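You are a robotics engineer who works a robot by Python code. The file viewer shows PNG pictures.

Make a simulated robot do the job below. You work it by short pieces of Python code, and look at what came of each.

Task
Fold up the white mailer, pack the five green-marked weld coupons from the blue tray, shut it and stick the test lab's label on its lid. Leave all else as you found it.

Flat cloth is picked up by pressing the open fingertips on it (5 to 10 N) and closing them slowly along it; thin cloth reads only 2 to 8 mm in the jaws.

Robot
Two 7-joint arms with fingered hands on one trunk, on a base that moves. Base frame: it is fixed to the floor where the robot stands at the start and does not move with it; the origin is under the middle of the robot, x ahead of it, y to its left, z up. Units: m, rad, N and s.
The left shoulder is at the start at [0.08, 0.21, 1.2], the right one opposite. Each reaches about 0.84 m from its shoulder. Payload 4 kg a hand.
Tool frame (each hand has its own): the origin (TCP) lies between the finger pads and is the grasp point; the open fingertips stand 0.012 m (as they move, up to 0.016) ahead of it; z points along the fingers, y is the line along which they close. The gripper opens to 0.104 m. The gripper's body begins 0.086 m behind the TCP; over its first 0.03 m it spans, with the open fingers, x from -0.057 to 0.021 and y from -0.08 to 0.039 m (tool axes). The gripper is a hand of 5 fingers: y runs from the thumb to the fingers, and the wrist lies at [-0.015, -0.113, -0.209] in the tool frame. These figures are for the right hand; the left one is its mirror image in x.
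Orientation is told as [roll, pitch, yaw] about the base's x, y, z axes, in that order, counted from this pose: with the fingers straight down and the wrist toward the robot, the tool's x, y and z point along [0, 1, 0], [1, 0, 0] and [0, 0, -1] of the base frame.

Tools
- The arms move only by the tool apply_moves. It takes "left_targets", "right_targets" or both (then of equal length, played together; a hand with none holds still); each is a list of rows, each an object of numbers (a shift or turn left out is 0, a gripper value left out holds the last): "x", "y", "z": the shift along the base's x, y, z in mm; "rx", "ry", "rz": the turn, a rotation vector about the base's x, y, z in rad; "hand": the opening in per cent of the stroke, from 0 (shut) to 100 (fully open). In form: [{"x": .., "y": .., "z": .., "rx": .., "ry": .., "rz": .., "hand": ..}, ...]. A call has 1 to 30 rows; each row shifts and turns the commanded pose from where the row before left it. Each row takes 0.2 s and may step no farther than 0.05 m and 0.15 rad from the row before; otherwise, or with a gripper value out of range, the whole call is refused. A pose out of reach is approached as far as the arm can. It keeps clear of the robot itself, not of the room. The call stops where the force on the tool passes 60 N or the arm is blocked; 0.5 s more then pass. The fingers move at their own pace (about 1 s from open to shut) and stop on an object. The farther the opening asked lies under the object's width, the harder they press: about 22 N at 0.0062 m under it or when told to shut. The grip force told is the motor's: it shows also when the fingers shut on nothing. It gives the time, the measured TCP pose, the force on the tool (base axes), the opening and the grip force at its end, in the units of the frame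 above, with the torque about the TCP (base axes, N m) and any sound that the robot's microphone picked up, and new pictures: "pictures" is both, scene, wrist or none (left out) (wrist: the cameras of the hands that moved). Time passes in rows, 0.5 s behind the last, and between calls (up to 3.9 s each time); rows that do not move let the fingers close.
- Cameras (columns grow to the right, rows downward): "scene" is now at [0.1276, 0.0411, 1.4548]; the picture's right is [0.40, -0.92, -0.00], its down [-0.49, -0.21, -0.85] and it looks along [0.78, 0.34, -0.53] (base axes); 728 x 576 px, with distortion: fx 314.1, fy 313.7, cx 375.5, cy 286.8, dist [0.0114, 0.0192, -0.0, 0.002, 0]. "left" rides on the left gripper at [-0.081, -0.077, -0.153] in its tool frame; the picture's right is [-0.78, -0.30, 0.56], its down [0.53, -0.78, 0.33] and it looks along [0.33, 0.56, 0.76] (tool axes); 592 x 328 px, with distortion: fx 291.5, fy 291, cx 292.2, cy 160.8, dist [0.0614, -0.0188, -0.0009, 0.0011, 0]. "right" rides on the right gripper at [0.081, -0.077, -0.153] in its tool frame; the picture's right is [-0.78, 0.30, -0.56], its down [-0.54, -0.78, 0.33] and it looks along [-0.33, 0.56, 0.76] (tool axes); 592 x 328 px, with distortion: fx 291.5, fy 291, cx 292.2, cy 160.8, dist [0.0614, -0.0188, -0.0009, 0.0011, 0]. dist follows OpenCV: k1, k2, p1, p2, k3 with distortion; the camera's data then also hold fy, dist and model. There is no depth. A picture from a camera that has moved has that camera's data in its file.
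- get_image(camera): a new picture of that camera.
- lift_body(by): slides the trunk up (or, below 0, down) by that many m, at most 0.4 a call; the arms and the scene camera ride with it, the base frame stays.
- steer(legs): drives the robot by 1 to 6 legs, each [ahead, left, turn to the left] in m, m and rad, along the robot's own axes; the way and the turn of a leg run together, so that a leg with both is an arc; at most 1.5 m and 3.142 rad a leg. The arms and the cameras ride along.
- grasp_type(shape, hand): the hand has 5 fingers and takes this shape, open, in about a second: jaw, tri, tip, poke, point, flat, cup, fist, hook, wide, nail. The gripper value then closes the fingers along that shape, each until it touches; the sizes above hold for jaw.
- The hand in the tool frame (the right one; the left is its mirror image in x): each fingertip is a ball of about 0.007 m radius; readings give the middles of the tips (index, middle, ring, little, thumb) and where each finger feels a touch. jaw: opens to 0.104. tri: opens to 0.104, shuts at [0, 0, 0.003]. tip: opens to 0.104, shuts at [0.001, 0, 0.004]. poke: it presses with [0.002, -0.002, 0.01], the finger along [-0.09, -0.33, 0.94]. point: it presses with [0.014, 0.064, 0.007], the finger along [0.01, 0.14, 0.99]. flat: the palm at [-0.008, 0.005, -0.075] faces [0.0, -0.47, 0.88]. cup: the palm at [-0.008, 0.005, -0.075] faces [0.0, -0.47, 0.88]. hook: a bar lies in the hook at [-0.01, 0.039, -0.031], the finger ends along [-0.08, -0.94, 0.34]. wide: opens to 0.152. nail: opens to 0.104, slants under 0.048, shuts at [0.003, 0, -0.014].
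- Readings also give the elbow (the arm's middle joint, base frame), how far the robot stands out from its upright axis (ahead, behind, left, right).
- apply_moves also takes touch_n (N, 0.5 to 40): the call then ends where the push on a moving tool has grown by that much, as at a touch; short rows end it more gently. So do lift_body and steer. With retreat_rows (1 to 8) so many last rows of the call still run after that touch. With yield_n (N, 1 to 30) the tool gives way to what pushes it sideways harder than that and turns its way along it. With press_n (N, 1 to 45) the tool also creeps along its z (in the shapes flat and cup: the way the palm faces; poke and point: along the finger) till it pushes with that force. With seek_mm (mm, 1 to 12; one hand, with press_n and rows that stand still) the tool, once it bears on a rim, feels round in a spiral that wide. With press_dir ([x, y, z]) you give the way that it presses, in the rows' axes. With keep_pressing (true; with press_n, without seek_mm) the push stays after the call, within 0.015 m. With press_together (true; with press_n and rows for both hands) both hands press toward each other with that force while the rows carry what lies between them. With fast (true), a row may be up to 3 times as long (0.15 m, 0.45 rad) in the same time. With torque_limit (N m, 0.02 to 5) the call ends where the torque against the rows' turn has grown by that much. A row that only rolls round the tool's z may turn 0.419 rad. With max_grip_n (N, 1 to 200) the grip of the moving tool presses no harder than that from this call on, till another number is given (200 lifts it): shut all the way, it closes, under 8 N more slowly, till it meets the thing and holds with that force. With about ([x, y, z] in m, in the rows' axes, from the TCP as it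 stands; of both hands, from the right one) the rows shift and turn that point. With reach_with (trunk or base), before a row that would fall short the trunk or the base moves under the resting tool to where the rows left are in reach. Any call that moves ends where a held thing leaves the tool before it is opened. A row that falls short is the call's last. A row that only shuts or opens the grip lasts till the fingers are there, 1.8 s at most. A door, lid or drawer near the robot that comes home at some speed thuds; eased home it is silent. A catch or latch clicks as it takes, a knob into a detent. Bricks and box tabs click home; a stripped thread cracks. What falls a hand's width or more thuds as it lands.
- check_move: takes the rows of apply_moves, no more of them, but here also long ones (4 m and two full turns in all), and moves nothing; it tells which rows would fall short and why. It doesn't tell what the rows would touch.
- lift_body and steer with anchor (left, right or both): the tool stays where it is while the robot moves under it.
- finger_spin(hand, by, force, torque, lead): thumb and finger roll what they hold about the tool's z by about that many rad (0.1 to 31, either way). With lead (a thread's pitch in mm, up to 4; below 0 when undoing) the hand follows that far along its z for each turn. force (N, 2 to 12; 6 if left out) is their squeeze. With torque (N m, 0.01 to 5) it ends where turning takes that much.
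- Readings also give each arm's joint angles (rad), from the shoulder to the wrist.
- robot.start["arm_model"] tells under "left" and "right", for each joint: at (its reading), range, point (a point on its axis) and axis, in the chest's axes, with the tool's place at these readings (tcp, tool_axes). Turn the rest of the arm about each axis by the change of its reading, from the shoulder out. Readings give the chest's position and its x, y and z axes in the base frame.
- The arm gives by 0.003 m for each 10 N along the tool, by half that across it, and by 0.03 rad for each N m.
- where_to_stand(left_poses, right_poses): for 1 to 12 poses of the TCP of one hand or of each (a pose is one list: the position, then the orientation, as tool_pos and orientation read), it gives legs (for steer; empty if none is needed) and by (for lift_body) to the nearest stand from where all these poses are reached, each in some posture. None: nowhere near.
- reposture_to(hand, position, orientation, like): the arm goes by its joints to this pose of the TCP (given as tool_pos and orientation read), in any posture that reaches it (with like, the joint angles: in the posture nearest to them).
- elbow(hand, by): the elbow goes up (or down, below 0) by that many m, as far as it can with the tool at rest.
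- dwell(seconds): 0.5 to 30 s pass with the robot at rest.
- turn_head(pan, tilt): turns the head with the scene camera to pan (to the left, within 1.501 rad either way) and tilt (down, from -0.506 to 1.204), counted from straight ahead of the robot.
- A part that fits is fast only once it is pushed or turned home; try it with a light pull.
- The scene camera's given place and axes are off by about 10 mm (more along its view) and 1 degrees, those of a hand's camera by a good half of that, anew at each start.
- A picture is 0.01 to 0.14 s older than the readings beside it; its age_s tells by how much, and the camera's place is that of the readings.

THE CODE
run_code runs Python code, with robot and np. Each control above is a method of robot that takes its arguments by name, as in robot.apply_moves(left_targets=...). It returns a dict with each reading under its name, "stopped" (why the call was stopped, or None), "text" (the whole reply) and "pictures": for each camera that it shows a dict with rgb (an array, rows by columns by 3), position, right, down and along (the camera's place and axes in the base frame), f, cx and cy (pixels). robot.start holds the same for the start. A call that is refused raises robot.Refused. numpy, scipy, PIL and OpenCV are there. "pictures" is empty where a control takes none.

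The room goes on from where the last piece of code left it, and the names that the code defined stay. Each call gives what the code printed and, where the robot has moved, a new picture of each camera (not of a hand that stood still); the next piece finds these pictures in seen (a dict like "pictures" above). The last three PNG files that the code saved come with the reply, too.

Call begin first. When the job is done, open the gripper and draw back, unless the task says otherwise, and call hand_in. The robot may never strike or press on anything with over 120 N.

Request:
begin()

```text
The code runs in /workdir/runs/start0.
t: 0.0
left_tool_pos: [0.4664, 0.2681, 1.0006]
left_orientation: [0.0, 0.002, 0.0]
left_contact_force: [0.5, -0.2, -0.7]
left_wrist_torque: [0.01, 0.01, -0.05]
left_width: 0.1035
left_grasp_force: 0.1
left_shape: jaw
left_fingertips: [[-0.0061, 0.0579, 0.0033], [0.011, 0.059, 0.0043], [0.0274, 0.0604, 0.0005], [0.0432, 0.0568, -0.0194], [-0.0004, -0.0598, 0.0014]]
left_joint angles: [0.232, 0.59, 0.038, 2.039, 0.154, -1.995, -0.162]
left_elbow: [0.2265, 0.2467, 0.9401]
right_tool_pos: [0.5097, -0.1656, 0.9689]
right_orientation: [0.001, 0.001, 0.0]
right_contact_force: [-0.2, 0.6, 0.7]
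right_wrist_torque: [-0.01, 0.0, 0.02]
right_width: 0.1037
right_grasp_force: 0.1
right_shape: jaw
right_fingertips: [[0.0055, 0.0583, 0.0034], [-0.0115, 0.0594, 0.0046], [-0.0281, 0.0594, 0.0005], [-0.0428, 0.0568, -0.0197], [0.0, -0.0587, 0.0018]]
right_joint angles: [-0.014, 0.557, -0.094, 1.908, -0.017, -1.819, 0.099]
right_elbow: [0.2216, -0.2095, 0.9351]
trunk travel left (down, up): [-0.575, 0.265]
robot x, y, heading: [-0.0012, 0.0032, -0.003]
stands out: [0.585, 0.27, 0.331, 0.275]
chest position: [0.0027, 0.0004, 1.1994]
chest axes: [[1.0, 0.0, -0.0025], [0.0, 1.0, -0.0003], [0.0025, 0.0003, 1.0]]
head pan, tilt: [0.408, 0.557]
at 0 s; pictures: scene, right, left
```

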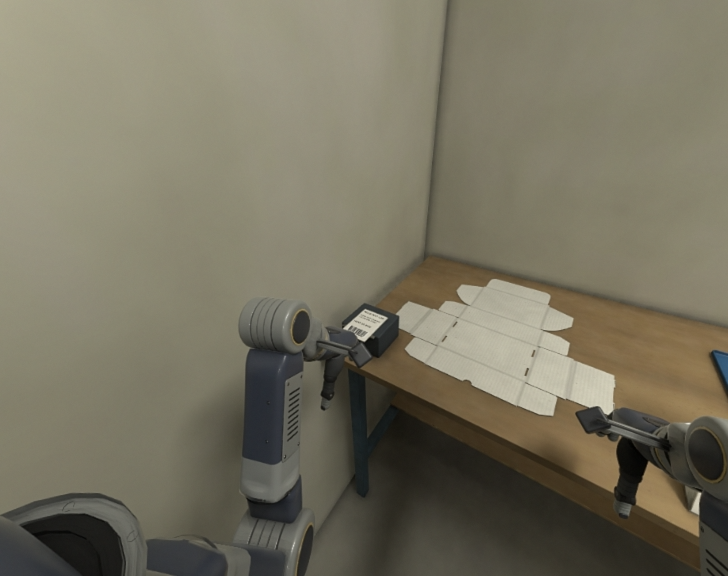

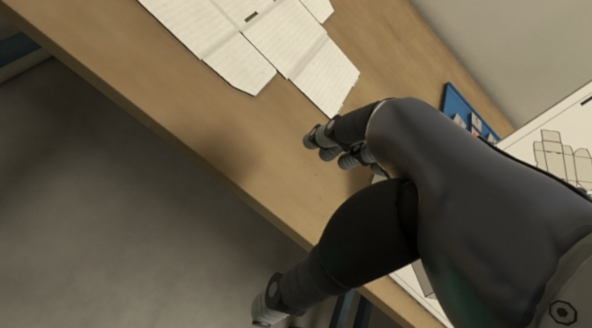

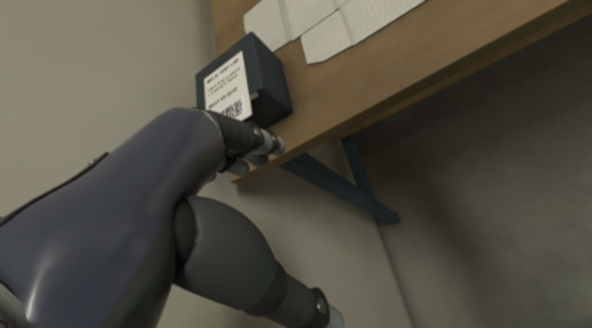

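```python
print(robot.start.keys())
print(robot.start['arm_model'])
r=robot.turn_head(pan=-0.3,tilt=0.7)
print(r['text'])
print({k:v for k,v in r['pictures']['scene'].items() if k!='rgb'})
```

```text
dict_keys(['stopped', 'text', 't', 'left_tool_pos', 'left_orientation', 'left_contact_force', 'left_wrist_torque', 'left_width', 'left_grasp_force', 'left_shape', 'left_fingertips', 'left_joint angles', 'left_elbow', 'right_tool_pos', 'right_orientation', 'right_contact_force', 'right_wrist_torque', 'right_width', 'right_grasp_force', 'right_shape', 'right_fingertips', 'right_joint angles', 'right_elbow', 'trunk travel left (down, up)', 'robot x, y, heading', 'stands out', 'chest position', 'chest axes', 'head pan, tilt', 'pictures', 'arm_model'])
{'left': {'at': [0.23178, 0.5901, 0.03892, 2.03872, 0.15429, -1.99543, -0.16144], 'range': [[-1.8675, 1.8675], [-1.15192, 2.16421], [-2.56563, 2.56563], [0.03491, 2.56563], [-2.86234, 2.86234], [-2.00713, 2.00713], [-3.00197, 3.00197]], 'point': [[0.0769, 0.2096, 0.0703], [0.077, 0.2097, 0.0003], [0.126, 0.2212, -0.0743], [0.2242, 0.2435, -0.2597], [0.2521, 0.2532, -0.1662], [0.3473, 0.283, 0.0117], [0.3897, 0.283, -0.044]], 'axis': [[-0.0025, -0.0003, 1.0], [0.2297, -0.9733, 0.0003], [-0.5436, -0.128, 0.8295], [0.261, -0.9651, 0.0221], [-0.4669, -0.1462, -0.8722], [0.128, -0.987, 0.0969], [-0.605, -0.0002, 0.7962]], 'slides': [False, False, False, False, False, False, False], 'tcp': [0.4616, 0.2681, -0.197], 'tool_axes': [[0.0, 1.0, 0.0003], [1.0, 0.0, 0.004], [0.004, 0.0003, -1.0]]}, 'right': {'at': [-0.01396, 0.55676, -0.09338, 1.9073, -0.0171, -1.81793, 0.10001], 'range': [[-1.8675, 1.8675], [-1.15192, 2.16421], [-2.56563, 2.56563], [0.03491, 2.56563], [-2.86234, 2.86234], [-2.00713, 2.00713], [-3.00197, 3.00197]], 'point': [[0.0769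, -0.2104, 0.0702], [0.077, -0.2103, 0.0002], [0.1248, -0.2097, -0.0761], [0.2193, -0.2101, -0.2646], [0.2633, -0.2017, -0.1774], [0.3898, -0.182, -0.0186], [0.4322, -0.182, -0.0743]], 'axis': [[0.0025, 0.0003, -1.0], [0.014, -0.9999, -0.0002], [0.5305, 0.0076, -0.8476], [0.093, -0.9944, 0.0493], [0.6202, 0.0966, 0.7785], [0.0797, -0.995, 0.0599], [0.6049, 0.0005, -0.7963]], 'slides': [False, False, False, False, False, False, False], 'tcp': [0.5041, -0.1669, -0.2273], 'tool_axes': [[-0.0002, 1.0, 0.0005], [1.0, 0.0002, 0.0039], [0.0039, 0.0005, -1.0]]}}
t: 1.5
left_tool_pos: [0.4665, 0.268, 1.0009]
left_orientation: [0.0, 0.002, 0.0]
left_contact_force: [0.7, 0.2, -0.3]
left_wrist_torque: [0.0, -0.02, -0.01]
left_width: 0.1035
left_grasp_force: 0.2
left_shape: jaw
left_fingertips: [[-0.0061, 0.0579, 0.0033], [0.011, 0.059, 0.0043], [0.0274, 0.0604, 0.0005], [0.0432, 0.0568, -0.0194], [-0.0004, -0.0598, 0.0014]]
left_joint angles: [0.232, 0.592, 0.038, 2.037, 0.154, -1.997, -0.161]
left_elbow: [0.2274, 0.2423, 0.9368]
right_tool_pos: [0.5098, -0.1656, 0.9687]
right_orientation: [0.001, 0.001, 0.0]
right_contact_force: [-0.1, -0.2, -0.4]
right_wrist_torque: [-0.01, -0.01, -0.01]
right_width: 0.1037
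right_grasp_force: 0.1
right_shape: jaw
right_fingertips: [[0.0055, 0.0583, 0.0034], [-0.0115, 0.0594, 0.0046], [-0.0281, 0.0594, 0.0005], [-0.0428, 0.0568, -0.0197], [0.0, -0.0587, 0.0018]]
right_joint angles: [-0.014, 0.557, -0.094, 1.906, -0.017, -1.819, 0.099]
right_elbow: [0.2214, -0.2095, 0.9371]
trunk travel left (down, up): [-0.575, 0.265]
robot x, y, heading: [-0.0012, 0.0032, -0.003]
stands out: [0.585, 0.27, 0.331, 0.275]
chest position: [0.0027, 0.0004, 1.1994]
chest axes: [[1.0, 0.0, -0.0025], [0.0, 1.0, -0.0003], [0.0025, 0.0003, 1.0]]
head pan, tilt: [-0.302, 0.7]
{'position': array([ 0.1257, -0.0283,  1.4406]), 'right': array([-0.2968, -0.9549,  0.001 ]), 'down': array([-0.6174,  0.1911, -0.7631]), 'along': array([ 0.7285, -0.2271, -0.6463]), 'f': 314.1, 'cx': 375.5, 'cy': 286.8, 'fy': 313.7, 'dist': array([ 0.0114,  0.0192, -0.    ,  0.002 ,  0.    ]), 'model': 'radial', 'age_s': 0.02}
at 1 s; pictures: scene
```

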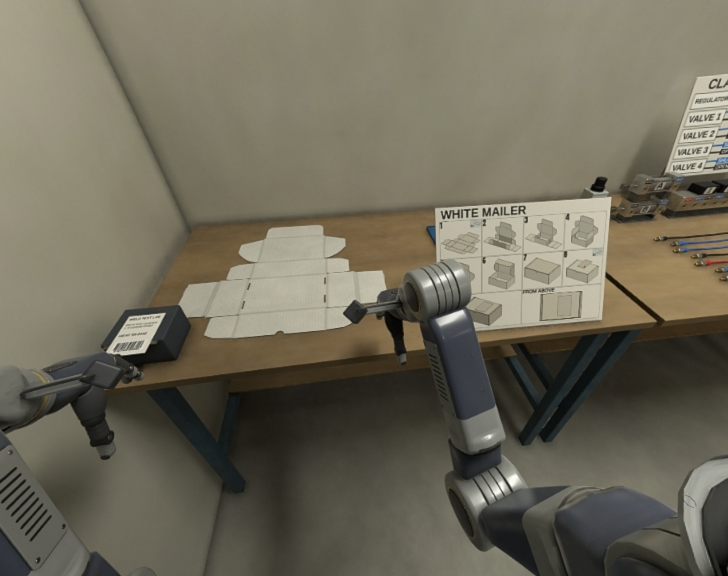

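```python
import cv2, os
from PIL import Image
from scipy.spatial.transform import Rotation as Rot
np.set_printoptions(precision=4,suppress=True,linewidth=160)
print(os.getcwd())
R0=np.array([[0,1,0],[1,0,0],[0,0,-1.]]).T  # columns tool x,y,z
def rpy2R(o): return Rot.from_euler('xyz',o).as_matrix()@R0
def R2rpy(R): return Rot.from_matrix(R@R0.T).as_euler('xyz')
def Kof(p): return np.array([[p['f'],0,p['cx']],[0,p.get('fy',p['f']),p['cy']],[0,0,1.]])
def Rof(p):
    M=np.array([p['right'],p['down'],p['along']],float)
    U,S,Vt=np.linalg.svd(M); return U@Vt
def ray(p,uv):
    uv=np.array(uv,float).reshape(-1,1,2)
    n=cv2.undistortPoints(uv,Kof(p),np.array(p['dist'],float)).reshape(-1,2)
    d=np.c_[n,np.ones(len(n))]@Rof(p)
    return d/np.linalg.norm(d,axis=1,keepdims=True)
def onz(p,uv,z):
    d=ray(p,uv); o=np.array(p['position'])
    t=(z-o[2])/d[:,2]
    return o+d*t[:,None]
def proj(p,P):
    P=np.array(P,float).reshape(-1,3)
    c=(P-np.array(p['position']))@Rof(p).T
    uv,_=cv2.projectPoints(c,np.zeros(3),np.zeros(3),Kof(p),np.array(p['dist'],float))
    return uv.reshape(-1,2)
def tri(obs):
    A=np.zeros((3,3));b=np.zeros(3)
    for p,uv in obs:
        d=ray(p,uv)[0];M=np.eye(3)-np.outer(d,d);A+=M;b+=M@np.array(p['position'])
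    X=np.linalg.solve(A,b)
    return X,[np.round(proj(p,X)[0]-np.array(uv),1) for p,uv in obs]
def crop(p,box,s=4,name='crop.png',grid=False):
    im=p['rgb'] if isinstance(p,dict) else p
    x0,y0,x1,y1=box
    c=cv2.resize(np.ascontiguousarray(im[y0:y1,x0:x1]),None,fx=s,fy=s,interpolation=cv2.INTER_CUBIC)
    if grid:
        g=grid if grid>1 else 20
        for x in range((x0//g+1)*g,x1,g):
            X=int((x-x0+.5)*s); cv2.line(c,(X,0),(X,8),(255,0,0),1); cv2.putText(c,str(x),(X-12,20),0,0.4,(255,0,0),1)
        for y in range((y0//g+1)*g,y1,g):
            Y=int((y-y0+.5)*s); cv2.line(c,(0,Y),(8,Y),(255,0,0),1); cv2.putText(c,str(y),(10,Y+4),0,0.4,(255,0,0),1)
    Image.fromarray(c).save(name)
last=dict(r)
def upd(r):
    global last
    last=r; return r
def show(r=None,hands=('left','right')):
    r=r or last
    print('t',r.get('t'),'stopped',r.get('stopped'))
    for h in hands:
        print(h,'pos',r[h+'_tool_pos'],'ori',r[h+'_orientation'],'F',r[h+'_contact_force'],'T',r[h+'_wrist_torque'],'w',r[h+'_width'],'g',r[h+'_grasp_force'],'q',r[h+'_joint angles'])
    for k in r:
        if any(s in k for s in ('sound','touch','heard','feel','short','note')): print(k,r[k])
def pose(h): return np.array(last[h+'_tool_pos']),rpy2R(last[h+'_orientation'])
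r=upd(robot.apply_moves(right_targets=[{'x':-25,'y':-25,'z':-20}]*6))
show()
r=robot.turn_head(pan=-0.55,tilt=0.65)
crop(r['pictures']['scene'],(330,170,580,370),4)
```

```text
/workdir/runs/start0
t 3.1 stopped None
left pos [0.4659, 0.2679, 1.0008] ori [0.0, 0.002, 0.0] F [0.0, 0.0, 0.6] T [0.01, -0.01, 0.0] w 0.1035 g 0.1 q [0.232, 0.592, 0.038, 2.035, 0.154, -1.995, -0.162]
right pos [0.3586, -0.3181, 0.8486] ori [0.001, -0.001, 0.001] F [0.6, -0.2, 0.8] T [0.03, 0.0, 0.0] w 0.1038 g 0.1 q [0.396, -0.112, 0.234, 2.159, 0.386, -1.501, -0.539]
at 4 s; pictures: scene, right, crop.png
```

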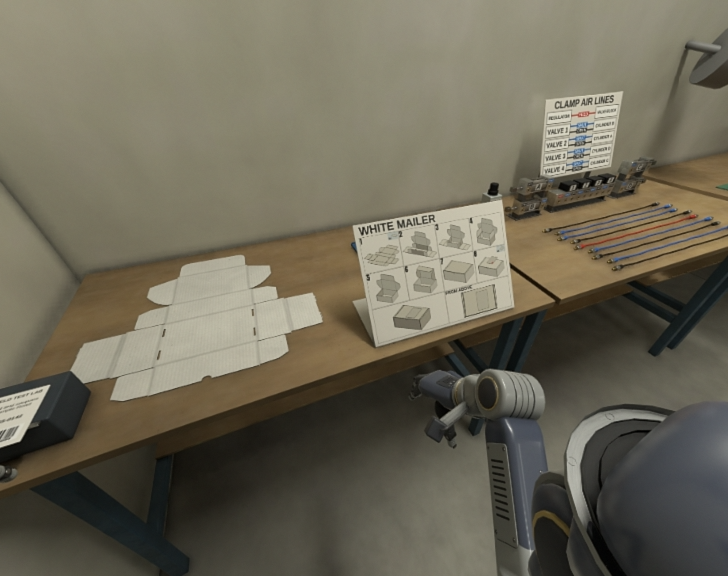

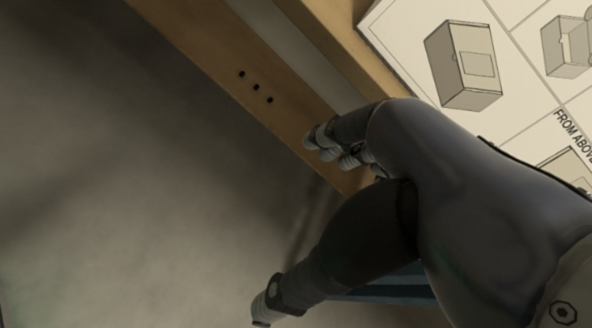

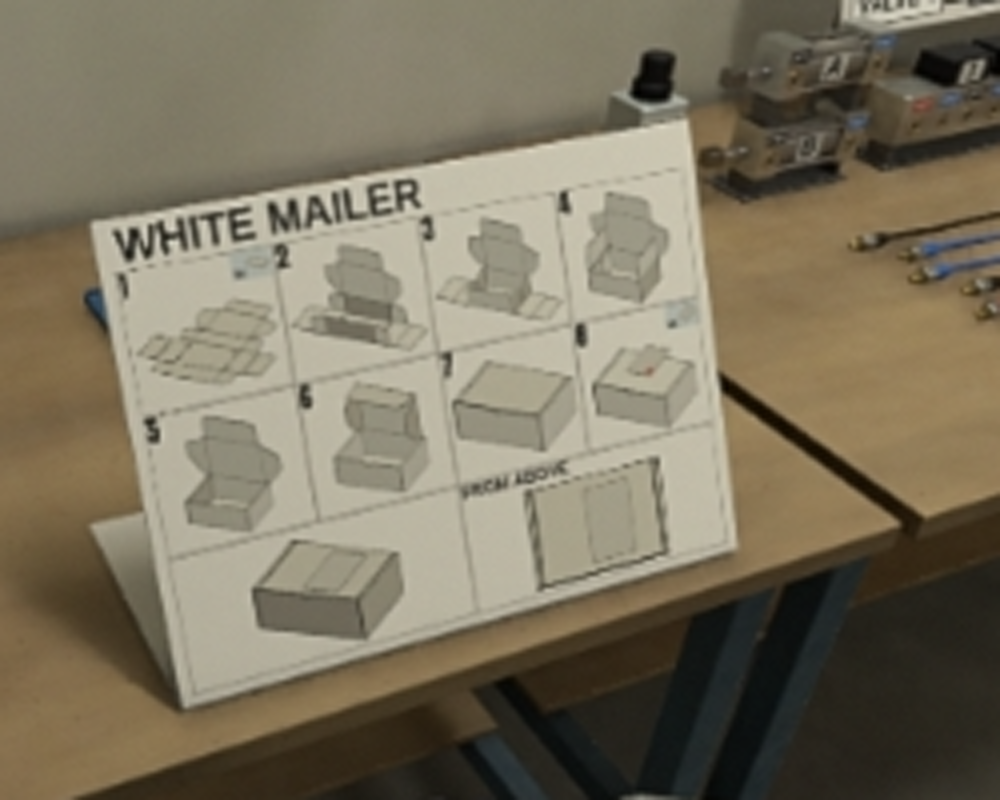

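```python
S0=robot.start['pictures']
print(S0.keys())
print(tri([(S0['scene'],(553,415.5)),(S0['right'],(254,95))]))
print(tri([(S0['scene'],(613,411)),(S0['right'],(333,119))]))
print(tri([(S0['scene'],(405,350)),(S0['left'],(307,63))]))
P1=r['pictures']['scene']
for z in (0.72,0.74,0.76):
    print(z,onz(P1,[(376,346),(515,307),(557,299),(353,300)],z))
print(tri([(P1,(376,346)),(seen['right'],(357,28))]))
```

```text
dict_keys(['scene', 'right', 'left'])
(array([ 0.5983, -0.1114,  0.9417]), [array([ 0. , -0.4]), array([-0.4,  0.7])])
(array([ 0.9132, -0.3343,  0.6902]), [array([-0.5, -0.7]), array([0.1, 0.8])])
(array([0.8331, 0.249 , 0.7702]), [array([-0.7, -1.7]), array([2.8, 0.8])])
0.72 [[ 0.6721 -0.3924  0.72  ]
 [ 0.5746 -0.9017  0.72  ]
 [ 0.5267 -1.0652  0.72  ]
 [ 0.9021 -0.4359  0.72  ]]
0.74 [[ 0.6568 -0.383   0.74  ]
 [ 0.5619 -0.8782  0.74  ]
 [ 0.5154 -1.0373  0.74  ]
 [ 0.8805 -0.4253  0.74  ]]
0.76 [[ 0.6415 -0.3736  0.76  ]
 [ 0.5493 -0.8548  0.76  ]
 [ 0.5041 -1.0093  0.76  ]
 [ 0.8588 -0.4147  0.76  ]]
(array([ 0.5598, -0.3176,  0.8647]), [array([-2.1,  1.5]), array([5.9, 2.5])])
at 4 s; pictures: none, as the robot has not moved
```

```python
def rows_between(p0,R0_,p1,R1,step=0.04,rstep=0.12,n=None):
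    dp=np.array(p1)-p0; rv=Rot.from_matrix(R1@R0_.T).as_rotvec()
    if n is None: n=max(1,int(np.ceil(np.linalg.norm(dp)/step-1e-9)),int(np.ceil(np.linalg.norm(rv)/rstep-1e-9)))
    return [dict(x=dp[0]*1000/n,y=dp[1]*1000/n,z=dp[2]*1000/n,rx=rv[0]/n,ry=rv[1]/n,rz=rv[2]/n) for i in range(n)]
def fl(rows): return [{k:float(v) for k,v in r.items()} for r in rows]
def go(h,p=None,o=None,hand=None,step=0.04,rstep=0.12,check=False,**kw):
    p0,Ra=pose(h)
    p1=p0 if p is None else np.array(p,float)
    R1=Ra if o is None else (rpy2R(o) if np.ndim(o)==1 else np.array(o))
    rows=rows_between(p0,Ra,p1,R1,step,rstep)
    if hand is not None: rows[0]['hand']=hand
    rows=fl(rows)
    if check:
        return robot.check_move(**{h+'_targets':rows[:30]})['text']
    while rows:
        r=upd(robot.apply_moves(**{h+'_targets':rows[:30]},**kw)); rows=rows[30:]
        if r['stopped']: print('STOPPED',r['stopped']); break
    e=np.array(r[h+'_tool_pos'])-p1
    if np.linalg.norm(e)>0.004 and not r['stopped']: print('err',h,e)
    return r
def img(c): 
    q=robot.get_image(camera=c)
    return q['pictures'][c] if 'pictures' in q else q
r=upd(robot.dwell(seconds=0.5))
print(go('right',[0.47,-0.45,0.95],[0,-0.6,0],check=True))
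r=upd(robot.grasp_type(shape='fist',hand='right'))
r=go('right',[0.47,-0.45,0.95],[0,-0.6,0]); show()
```

```text
every row is in reach
right fingertips at the last pose, as now bent (base frame): [[0.518, -0.443, 0.982], [0.52, -0.46, 0.982], [0.517, -0.477, 0.985], [0.505, -0.492, 1.0], [0.421, -0.449, 0.917]]
t 8.6 stopped None
left pos [0.466, 0.2673, 1.0004] ori [0.0, 0.002, 0.0] F [-0.1, -0.4, -1.1] T [-0.03, 0.0, 0.0] w 0.1035 g 0.0 q [0.232, 0.592, 0.038, 2.037, 0.154, -1.995, -0.162]
right pos [0.4683, -0.4488, 0.9509] ori [-0.004, -0.601, 0.003] F [0.1, 0.2, 0.6] T [0.01, 0.03, 0.01] w 0.0961 g 0.0 q [0.597, 0.264, 0.436, 1.812, 0.918, -1.316, -0.946]
at 9 s; pictures: scene, right
```

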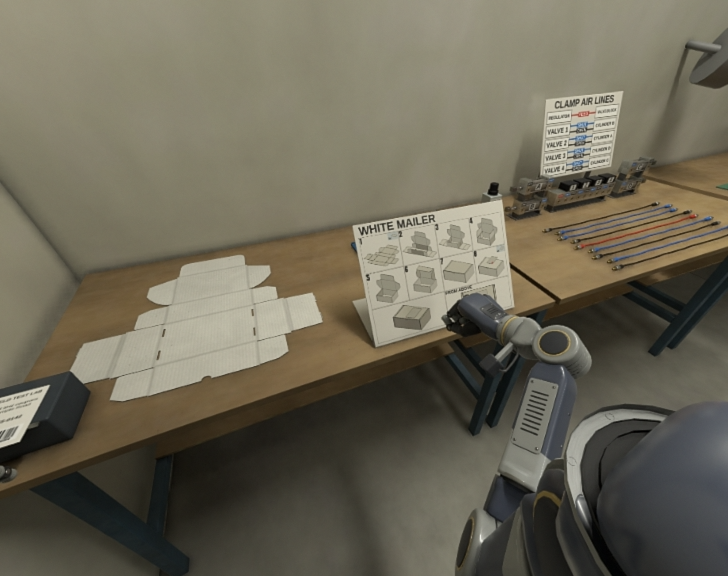

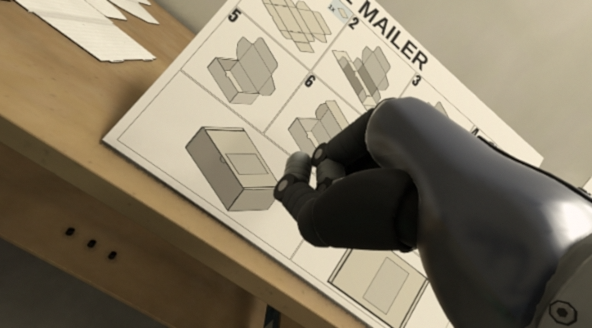

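```python
P1=seen['scene'];PR=seen['right']
print(tri([(P1,(376,346.5)),(PR,(103,141))]))
print(tri([(P1,(323,321.5)),(PR,(155,58))]))
print(tri([(P1,(369,277.5)),(PR,(234,15))]))
print(tri([(P1,(406,269)),(PR,(310,80))]))
print(tri([(P1,(437,227.5)),(PR,(417,81))]))
print(PR['position'],PR['along'],PR['right'])
```

```text
(array([ 0.5542, -0.3204,  0.8733]), [array([ 0. , -0.3]), array([-0.9,  0.4])])
(array([ 0.7135, -0.2684,  0.8855]), [array([ 5.1, -9.5]), array([-25.6,   1. ])])
(array([ 0.6344, -0.3474,  1.0139]), [array([-0.9,  1.2]), array([ 3.8, -0.1])])
(array([ 0.6177, -0.44  ,  1.015 ]), [array([-1.4,  1.2]), array([4.4, 0.3])])
(array([ 0.6455, -0.5453,  1.0864]), [array([-2.6,  1. ]), array([6.2, 1.6])])
[ 0.3206 -0.3683  1.0353] [ 0.8898 -0.3327 -0.3123] [-0.069  -0.7747  0.6286]
at 9 s; pictures: none, as the robot has not moved
```

```python
TZ=0.865
print(onz(P1,[(376,346),(515,307),(557,299),(353,300)],TZ))
A=onz(P1,[(376,346.5)],0.868)[0];B=onz(P1,[(515,307)],0.868)[0]
ex=(B-A)/np.linalg.norm(B-A); nb=np.cross([0,0,1.],ex)
# lean
for T in ([0.6344,-0.3474,1.0139],[0.6177,-0.44,1.015],[0.6455,-0.5453,1.0864]):
    d=np.array(T)-A; print(d@ex,d@nb,d[2],np.degrees(np.arctan2(d@nb,d[2])))
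def rectify(p,O,ex,ey,w,h,res):
    u,v=np.meshgrid(np.arange(int(w/res))*res,np.arange(int(h/res))*res)
    P=np.array(O)+u[...,None]*np.array(ex)+v[...,None]*np.array(ey)
    c=(P.reshape(-1,3)-np.array(p['position']))@Rof(p).T
    bad=c[:,2]<0.01
    c[bad,2]=0.01
    x=c[:,0]/c[:,2];y=c[:,1]/c[:,2];r2=x*x+y*y
    k1,k2,p1,p2,k3=p['dist']
    bad|=r2>2.6
    f=1+k1*r2+k2*r2*r2+k3*r2**3
    xd=x*f+2*p1*x*y+p2*(r2+2*x*x); yd=y*f+p1*(r2+2*y*y)+2*p2*x*y
    U=(xd*p['f']+p['cx']);V=(yd*p.get('fy',p['f'])+p['cy']);U[bad]=-10
    return cv2.remap(np.ascontiguousarray(p['rgb']),U.reshape(u.shape).astype(np.float32),V.reshape(u.shape).astype(np.float32),cv2.INTER_CUBIC)
lean=np.radians(25); up=np.array([0,0,1.])*np.cos(lean)+nb*np.sin(lean)
views=[]
for y in (-0.50,-0.62):
    r=go('right',[0.49,y,1.07],[0,-0.8,-0.1])
    views.append(img('right'))
show()
for i,v in enumerate(views):
    Image.fromarray(rectify(v,A+up*0.33-ex*0.02,ex,-up,0.46,0.35,0.0004)).save(f'card{i}.png')
```

```text
[[ 0.5612 -0.3245  0.865 ]
 [ 0.4831 -0.7317  0.865 ]
 [ 0.4447 -0.8624  0.865 ]
 [ 0.7451 -0.3593  0.865 ]]
0.010482696373538915 0.08018912280272068 0.14590000000000003 28.793943954614605
0.10457385806956031 0.08089855263939173 0.1469999999999999 28.825320873321406
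0.2029181165856872 0.12768890225246043 0.21840000000000004 30.312953760427785
t 10.9 stopped None
left pos [0.4659, 0.267, 1.0005] ori [0.0, 0.002, 0.0] F [-0.2, 0.7, 0.2] T [-0.01, 0.02, -0.01] w 0.1035 g 0.1 q [0.232, 0.59, 0.04, 2.037, 0.155, -1.997, -0.162]
right pos [0.491, -0.6217, 1.071] ori [-0.003, -0.809, -0.104] F [0.7, -0.3, -0.1] T [0.01, 0.0, -0.05] w 0.0961 g 0.0 q [0.86, 0.801, 0.471, 1.346, 0.953, -1.372, -1.045]
at 11 s; pictures: scene, right, card0.png, card1.png
```

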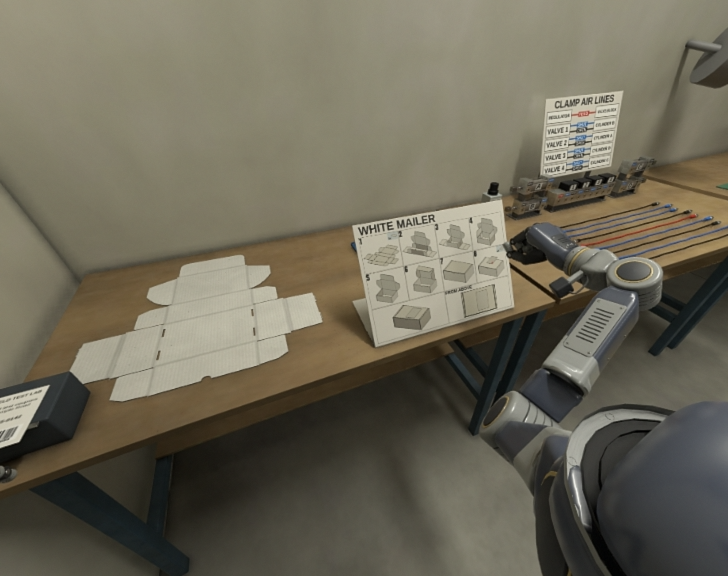

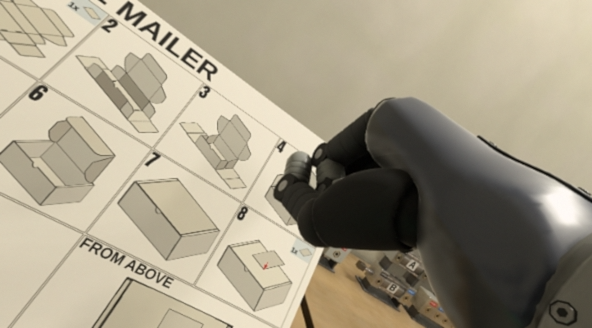

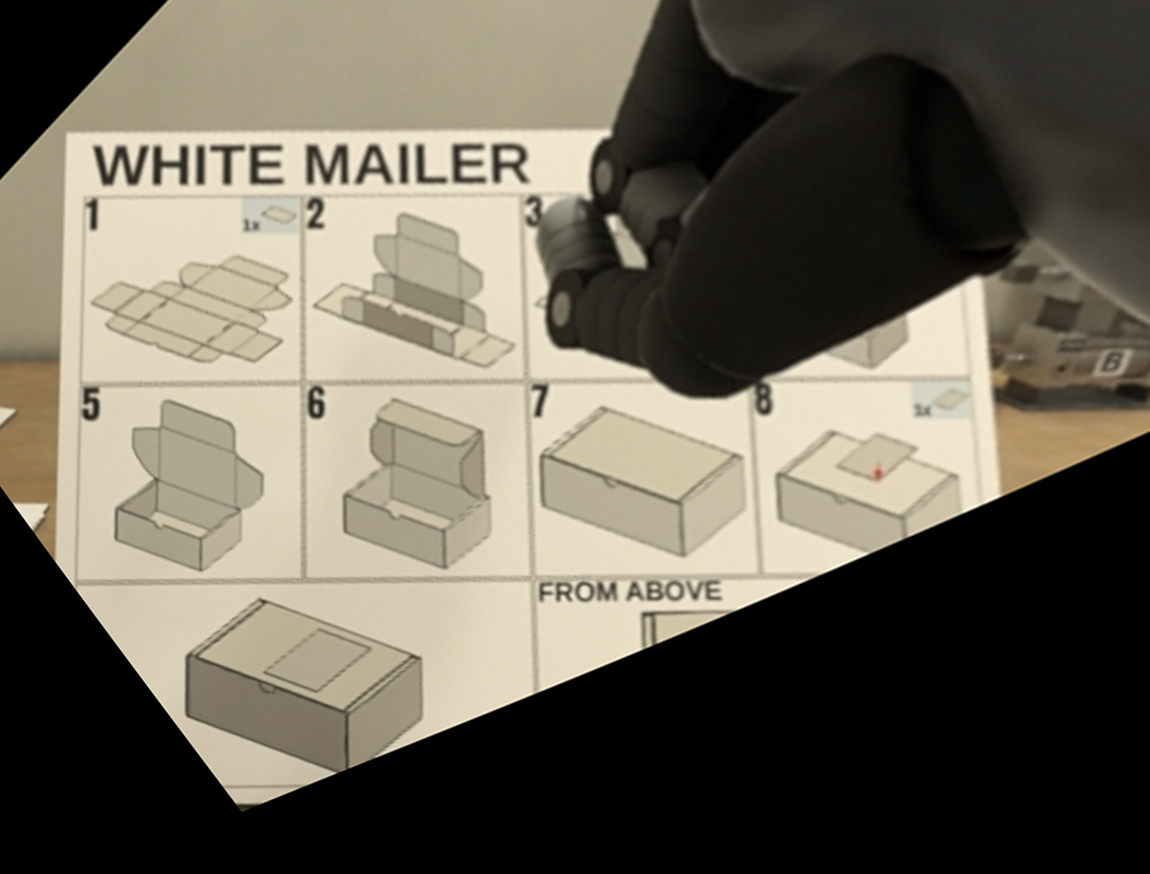

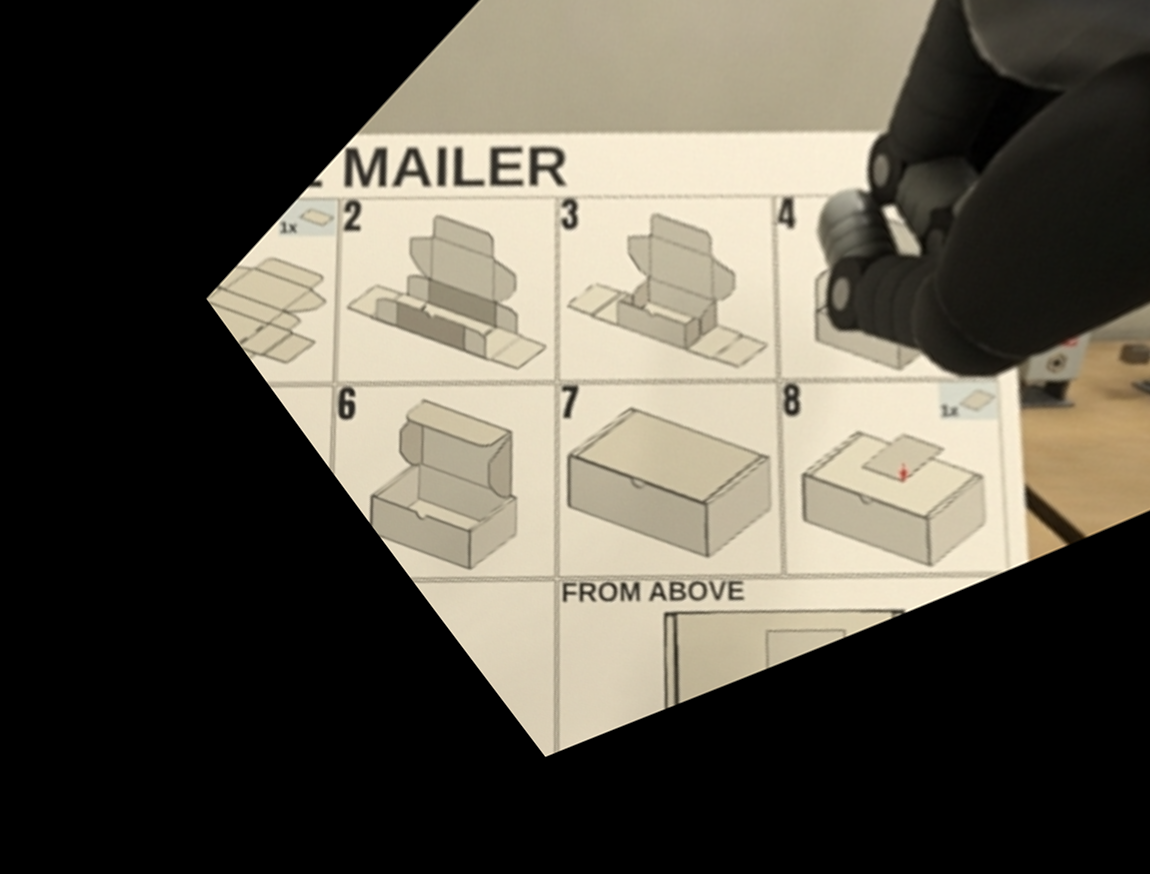

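```python
r=go('right',[0.47,-0.70,1.08],[0,-0.8,-0.1]); v3=img('right')
r=go('right',[0.43,-0.70,0.99],[0,-0.7,-0.1]); v4=img('right')
show()
lean=np.radians(29); up=np.array([0,0,1.])*np.cos(lean)+nb*np.sin(lean)
for i,v in enumerate((v3,v4)):
    Image.fromarray(rectify(v,A+up*0.30+ex*0.15,ex,-up,0.28,0.31,0.0003)).save(f'card{i}.png')
```

```text
t 13.7 stopped None
left pos [0.4668, 0.2686, 1.0006] ori [0.0, 0.002, 0.0] F [0.2, 0.3, 0.3] T [0.03, 0.0, 0.01] w 0.1035 g 0.0 q [0.232, 0.592, 0.038, 2.037, 0.155, -1.995, -0.162]
right pos [0.4286, -0.7005, 0.9912] ori [0.006, -0.704, -0.102] F [-0.2, 0.3, -0.5] T [0.0, -0.04, 0.0] w 0.0961 g 0.1 q [1.101, 0.89, 0.469, 0.965, 0.951, -1.449, -1.319]
at 14 s; pictures: scene, right, card0.png, card1.png
```

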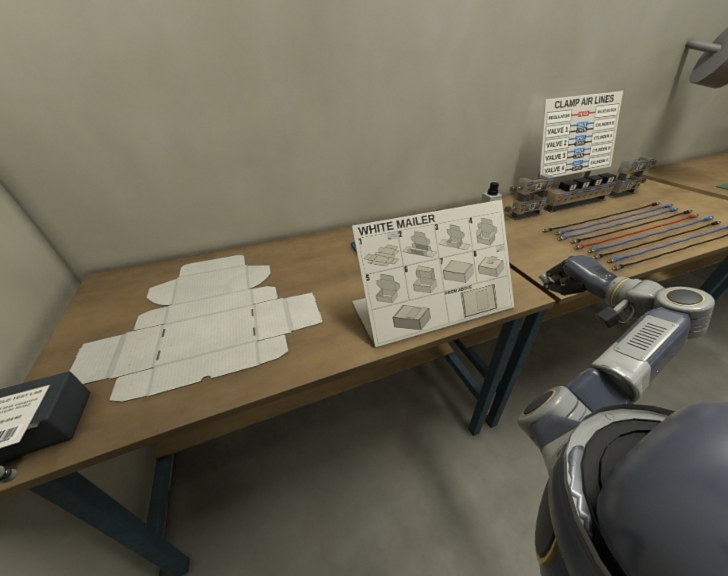

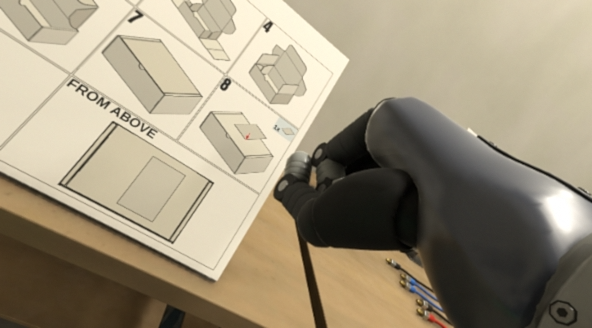

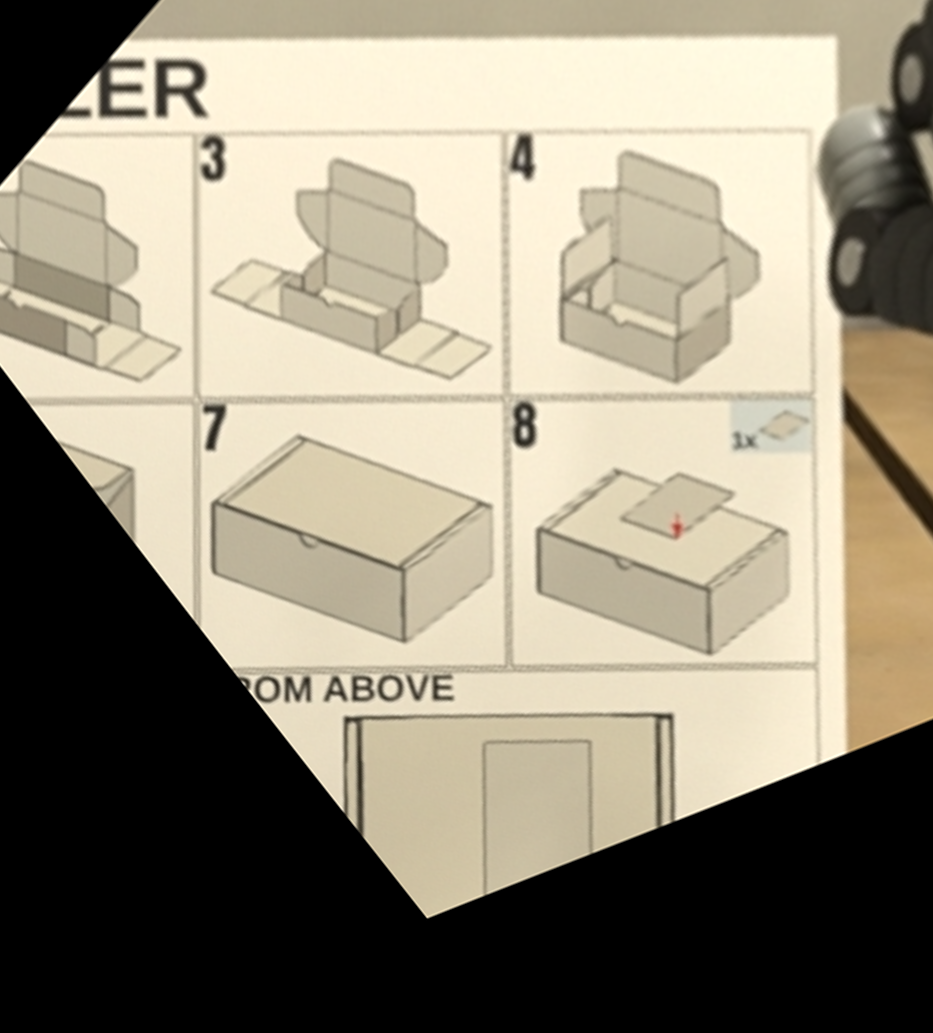

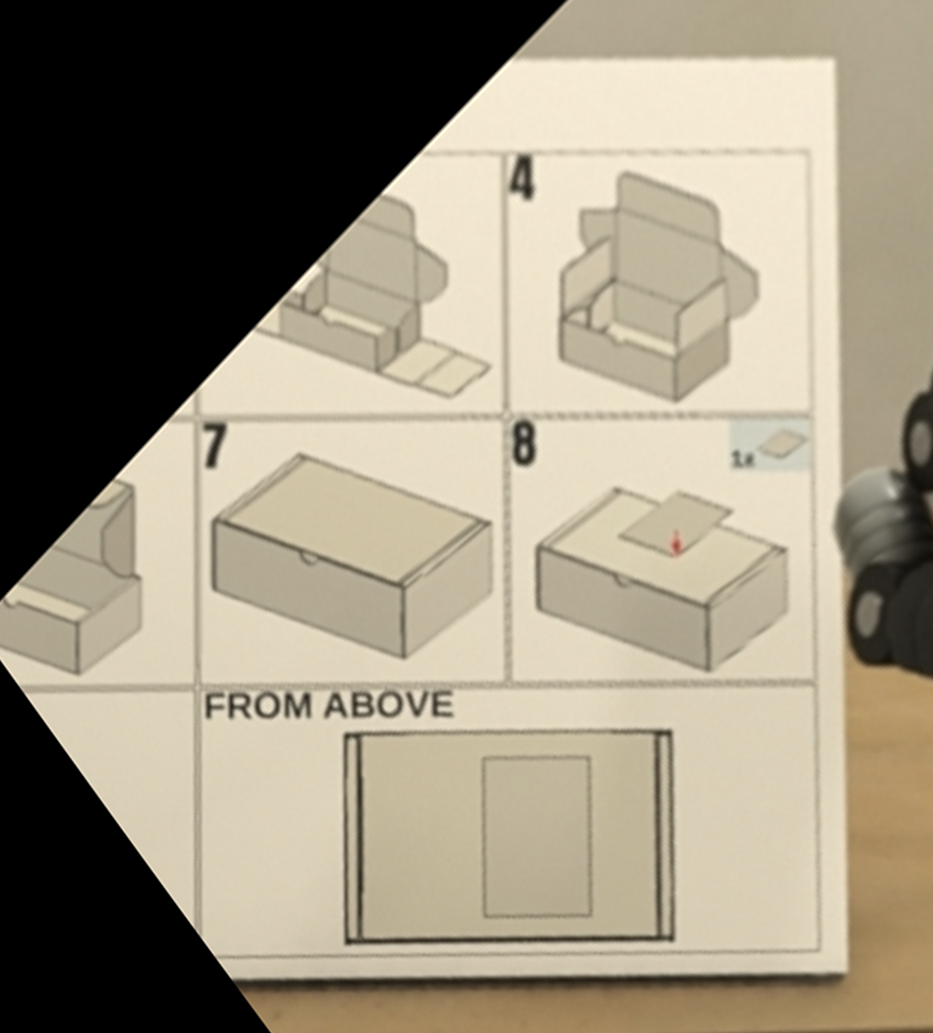

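```python
r=go('right',[0.36,-0.45,1.0],[0,-0.3,0])
r=go('right',[0.36,-0.30,1.0],[0,0,0])
r=go('left',[0.38,0.30,1.0],[0,0,0])
r=upd(robot.lift_body(by=0.2))
r=robot.turn_head(pan=-0.1,tilt=0.85); P2=r['pictures']['scene']; upd(r); show()
def top(p,x0,x1,y0,y1,z,res=0.001,name=None,grid=0.05):
    # picture: up = +x, right = -y
    im=rectify(p,[x1,y1,z],[0,-1,0],[-1,0,0],y1-y0,x1-x0,res).copy()
    if grid:
        for y in np.arange(np.ceil(y0/grid)*grid,y1,grid):
            X=int(round((y1-y)/res)); cv2.line(im,(X,0),(X,8),(255,0,0),1); cv2.putText(im,'%.2f'%y,(X-16,20),0,0.38,(255,0,0),1)
        for x in np.arange(np.ceil(x0/grid)*grid,x1,grid):
            Y=int(round((x1-x)/res)); cv2.line(im,(0,Y),(8,Y),(255,0,0),1); cv2.putText(im,'%.2f'%x,(10,Y+4),0,0.38,(255,0,0),1)
    if name: Image.fromarray(im).save(name)
    return im
top(P2,0.45,1.2,-0.7,0.55,TZ,0.001,'top.png');
```

```text
err right [0.0015 0.0066 0.0004]
err right [ 0.     -0.0044 -0.0021]
t 23.7 stopped None
left pos [0.3806, 0.2991, 1.2031] ori [0.0, 0.002, 0.0] F [-0.9, 0.1, -0.3] T [0.01, 0.03, -0.01] w 0.1035 g 0.1 q [1.08, 0.595, -0.634, 2.285, 0.661, -2.014, 0.099]
right pos [0.3608, -0.3035, 1.1971] ori [0.004, 0.0, 0.004] F [0.1, 0.4, 0.8] T [0.0, 0.02, 0.01] w 0.0961 g 0.2 q [1.21, 0.548, -0.686, 2.337, 0.705, -2.005, 0.061]
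at 24 s; pictures: scene, right, left, top.png
```

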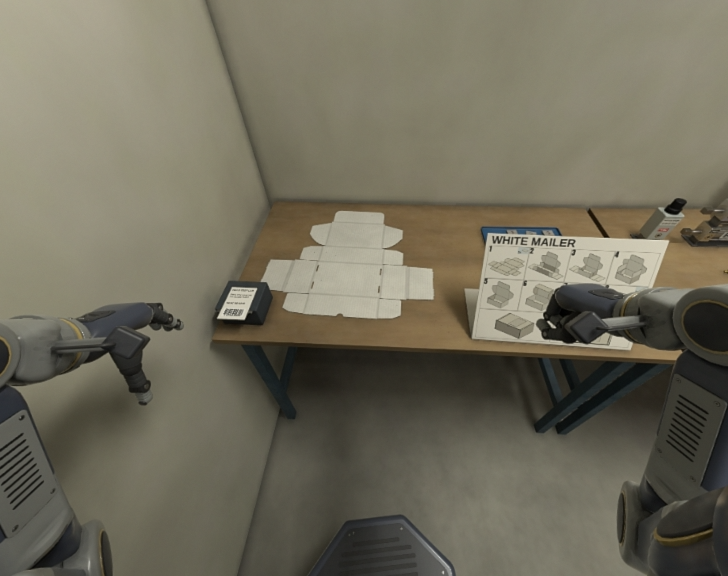

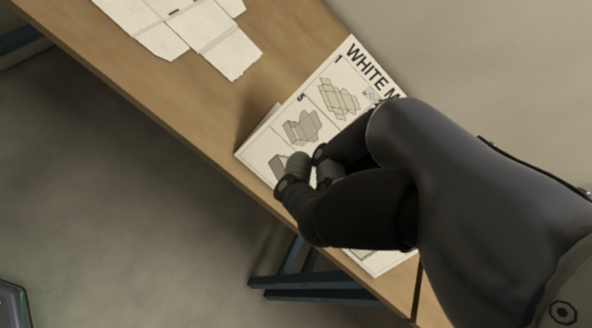

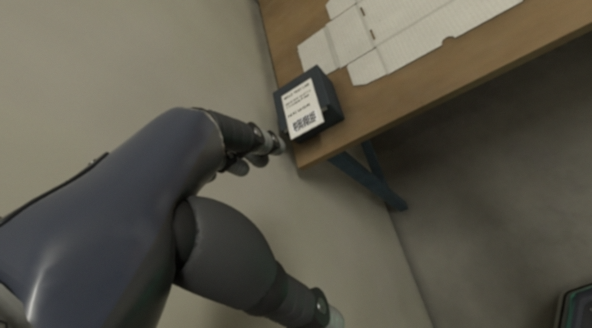

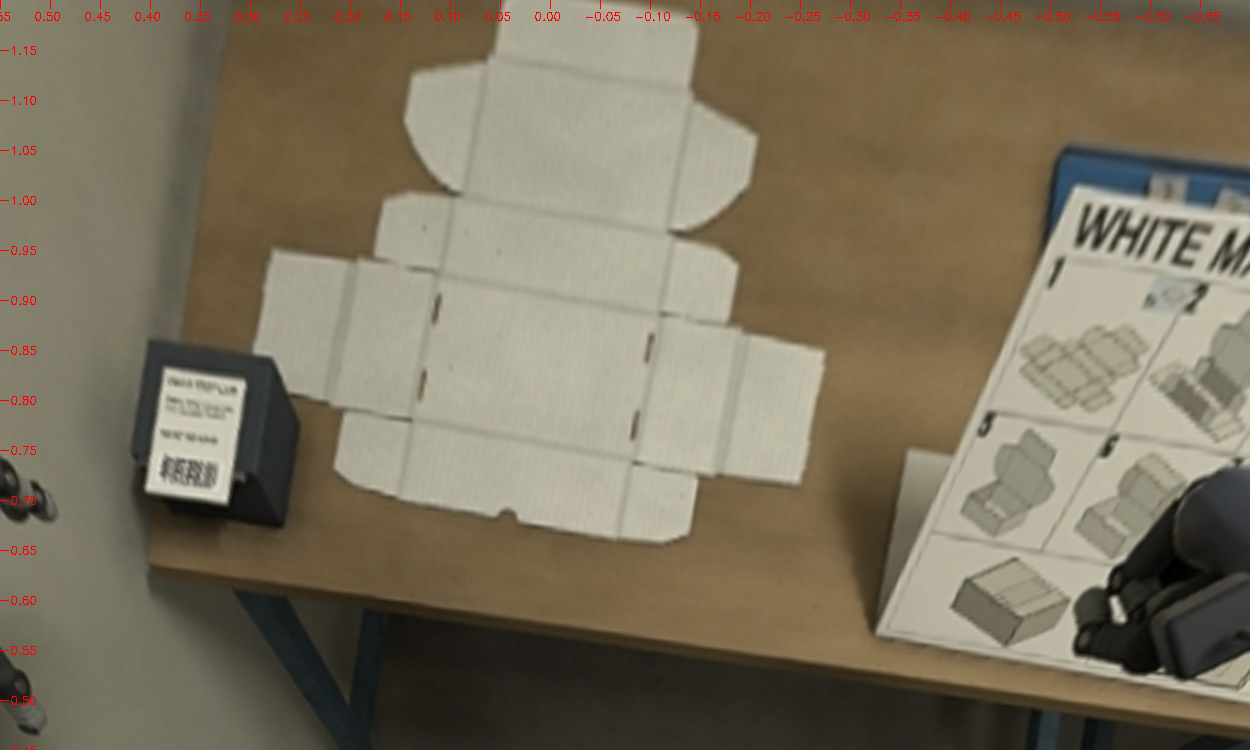

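```python
print('floor/wall',onz(P2,[(236,574),(258,490),(279,408)],0.0))
print('table corners',onz(P2,[(211,339),(272,203),(588,208),(450,350),(600,359)],TZ))
print('legs',onz(P2,[(291,417),(542,431),(562,433)],0.0))
print('base front',onz(P2,[(347,521),(400,517)],0.2),onz(P2,[(347,521),(400,517)],0.3))
crop(P2,(200,190,480,360),4,'c1.png',grid=20)
print(last['text'])
```

```text
floor/wall [[0.1609 0.5167 0.    ]
 [0.4165 0.4779 0.    ]
 [0.765  0.4248 0.    ]]
table corners [[ 0.6372  0.4036  0.865 ]
 [ 1.2957  0.3104  0.865 ]
 [ 1.1234 -0.9776  0.865 ]
 [ 0.5355 -0.2555  0.865 ]
 [ 0.4719 -0.6418  0.865 ]]
legs [[ 0.7132  0.36    0.    ]
 [ 0.5287 -0.8634  0.    ]
 [ 0.5119 -0.9542  0.    ]]
base front [[ 0.2508  0.0829  0.2   ]
 [ 0.2432 -0.1101  0.2   ]] [[ 0.2417  0.0765  0.3   ]
 [ 0.2346 -0.103   0.3   ]]
t: 23.7
left_tool_pos: [0.3806, 0.2991, 1.2031]
left_orientation: [0.0, 0.002, 0.0]
left_contact_force: [-0.9, 0.1, -0.3]
left_wrist_torque: [0.01, 0.03, -0.01]
left_width: 0.1035
left_grasp_force: 0.1
left_shape: jaw
left_fingertips: [[-0.0061, 0.0579, 0.0033], [0.011, 0.059, 0.0043], [0.0274, 0.0604, 0.0005], [0.0432, 0.0568, -0.0194], [-0.0004, -0.0598, 0.0014]]
left_joint angles: [1.08, 0.595, -0.634, 2.285, 0.661, -2.014, 0.099]
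left_elbow: [0.1418, 0.3505, 1.1418]
right_tool_pos: [0.3608, -0.3035, 1.1971]
right_orientation: [0.004, 0.0, 0.004]
right_contact_force: [0.1, 0.4, 0.8]
right_wrist_torque: [0.0, 0.02, 0.01]
right_width: 0.0961
right_grasp_force: 0.2
right_shape: fist
right_fingertips: [[0.0067, -0.005, -0.0578], [-0.0089, -0.0069, -0.0581], [-0.0253, -0.0086, -0.0629], [-0.0371, -0.0105, -0.0664], [0.0195, 0.0184, -0.0191]]
right_joint angles: [1.21, 0.548, -0.686, 2.337, 0.705, -2.005, 0.061]
right_elbow: [0.1176, -0.3479, 1.1332]
trunk travel left (down, up): [-0.775, 0.065]
robot x, y, heading: [-0.0012, 0.0032, -0.003]
stands out: [0.457, 0.27, 0.422, 0.419]
chest position: [0.0019, 0.0011, 1.3986]
chest axes: [[1.0, 0.0, -0.0016], [0.0, 1.0, 0.0], [0.0016, 0.0, 1.0]]
head pan, tilt: [-0.101, 0.85]
at 24 s; pictures: c1.png
```

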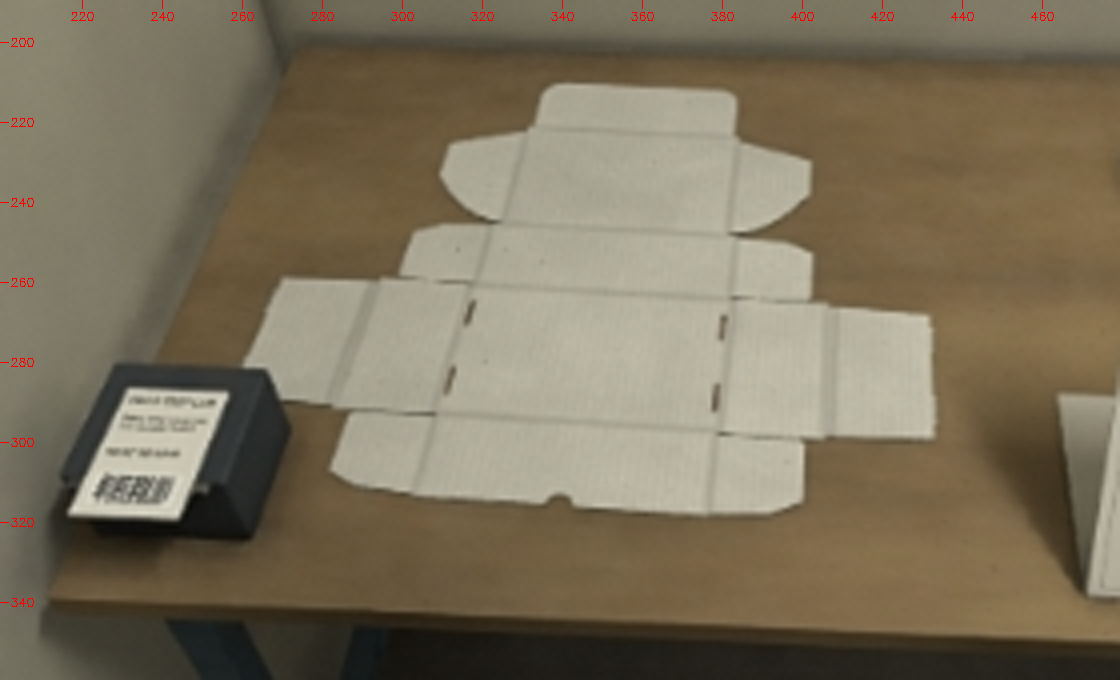

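```python
TH=-0.153
Uv=np.array([np.cos(TH),np.sin(TH),0]);Vv=np.array([-np.sin(TH),np.cos(TH),0]);Zv=np.array([0,0,1.])
RT=np.c_[Uv,Vv,Zv]
def W(p): return np.array(p,float)@RT.T   # table -> base
def T_(p): return np.array(p,float)@RT    # base -> table
r=go('left',[0.42,0.20,1.10],[0,0,0])
r=go('right',[0.42,-0.20,1.10],[0,0,0])
r=upd(robot.grasp_type(shape='jaw',hand='right'))
print(r['left_elbow'],r['right_elbow'],r['stands out'])
r=upd(robot.steer(legs=[[0,0,-0.15],[0.2,0.04,0]]))
print(r['robot x, y, heading'],r['stopped'],T_(r['left_elbow']))
r=upd(robot.turn_head(pan=0.1,tilt=1.0)); show()
```

```text
err right [-0.0036  0.0045  0.0011]
[0.0881, 0.2491, 1.1024] [0.09, -0.2677, 1.1037] [0.496, 0.27, 0.302, 0.32]
[0.2014, 0.0098, -0.151] None [0.2931 0.2909 1.102 ]
t 31.5 stopped None
left pos [0.6519, 0.1425, 1.1009] ori [-0.002, 0.0, -0.154] F [-0.4, -0.4, 0.1] T [0.01, -0.04, -0.02] w 0.1035 g 0.1 q [0.942, 0.162, -0.976, 2.183, 0.093, -1.621, 0.11]
right pos [0.5888, -0.2493, 1.1027] ori [-0.004, -0.002, -0.159] F [-0.7, -0.4, -0.3] T [0.02, 0.03, 0.03] w 0.1023 g 0.0 q [1.047, 0.215, -1.136, 2.192, 0.101, -1.634, 0.188]
at 32 s; pictures: scene, right, left
```

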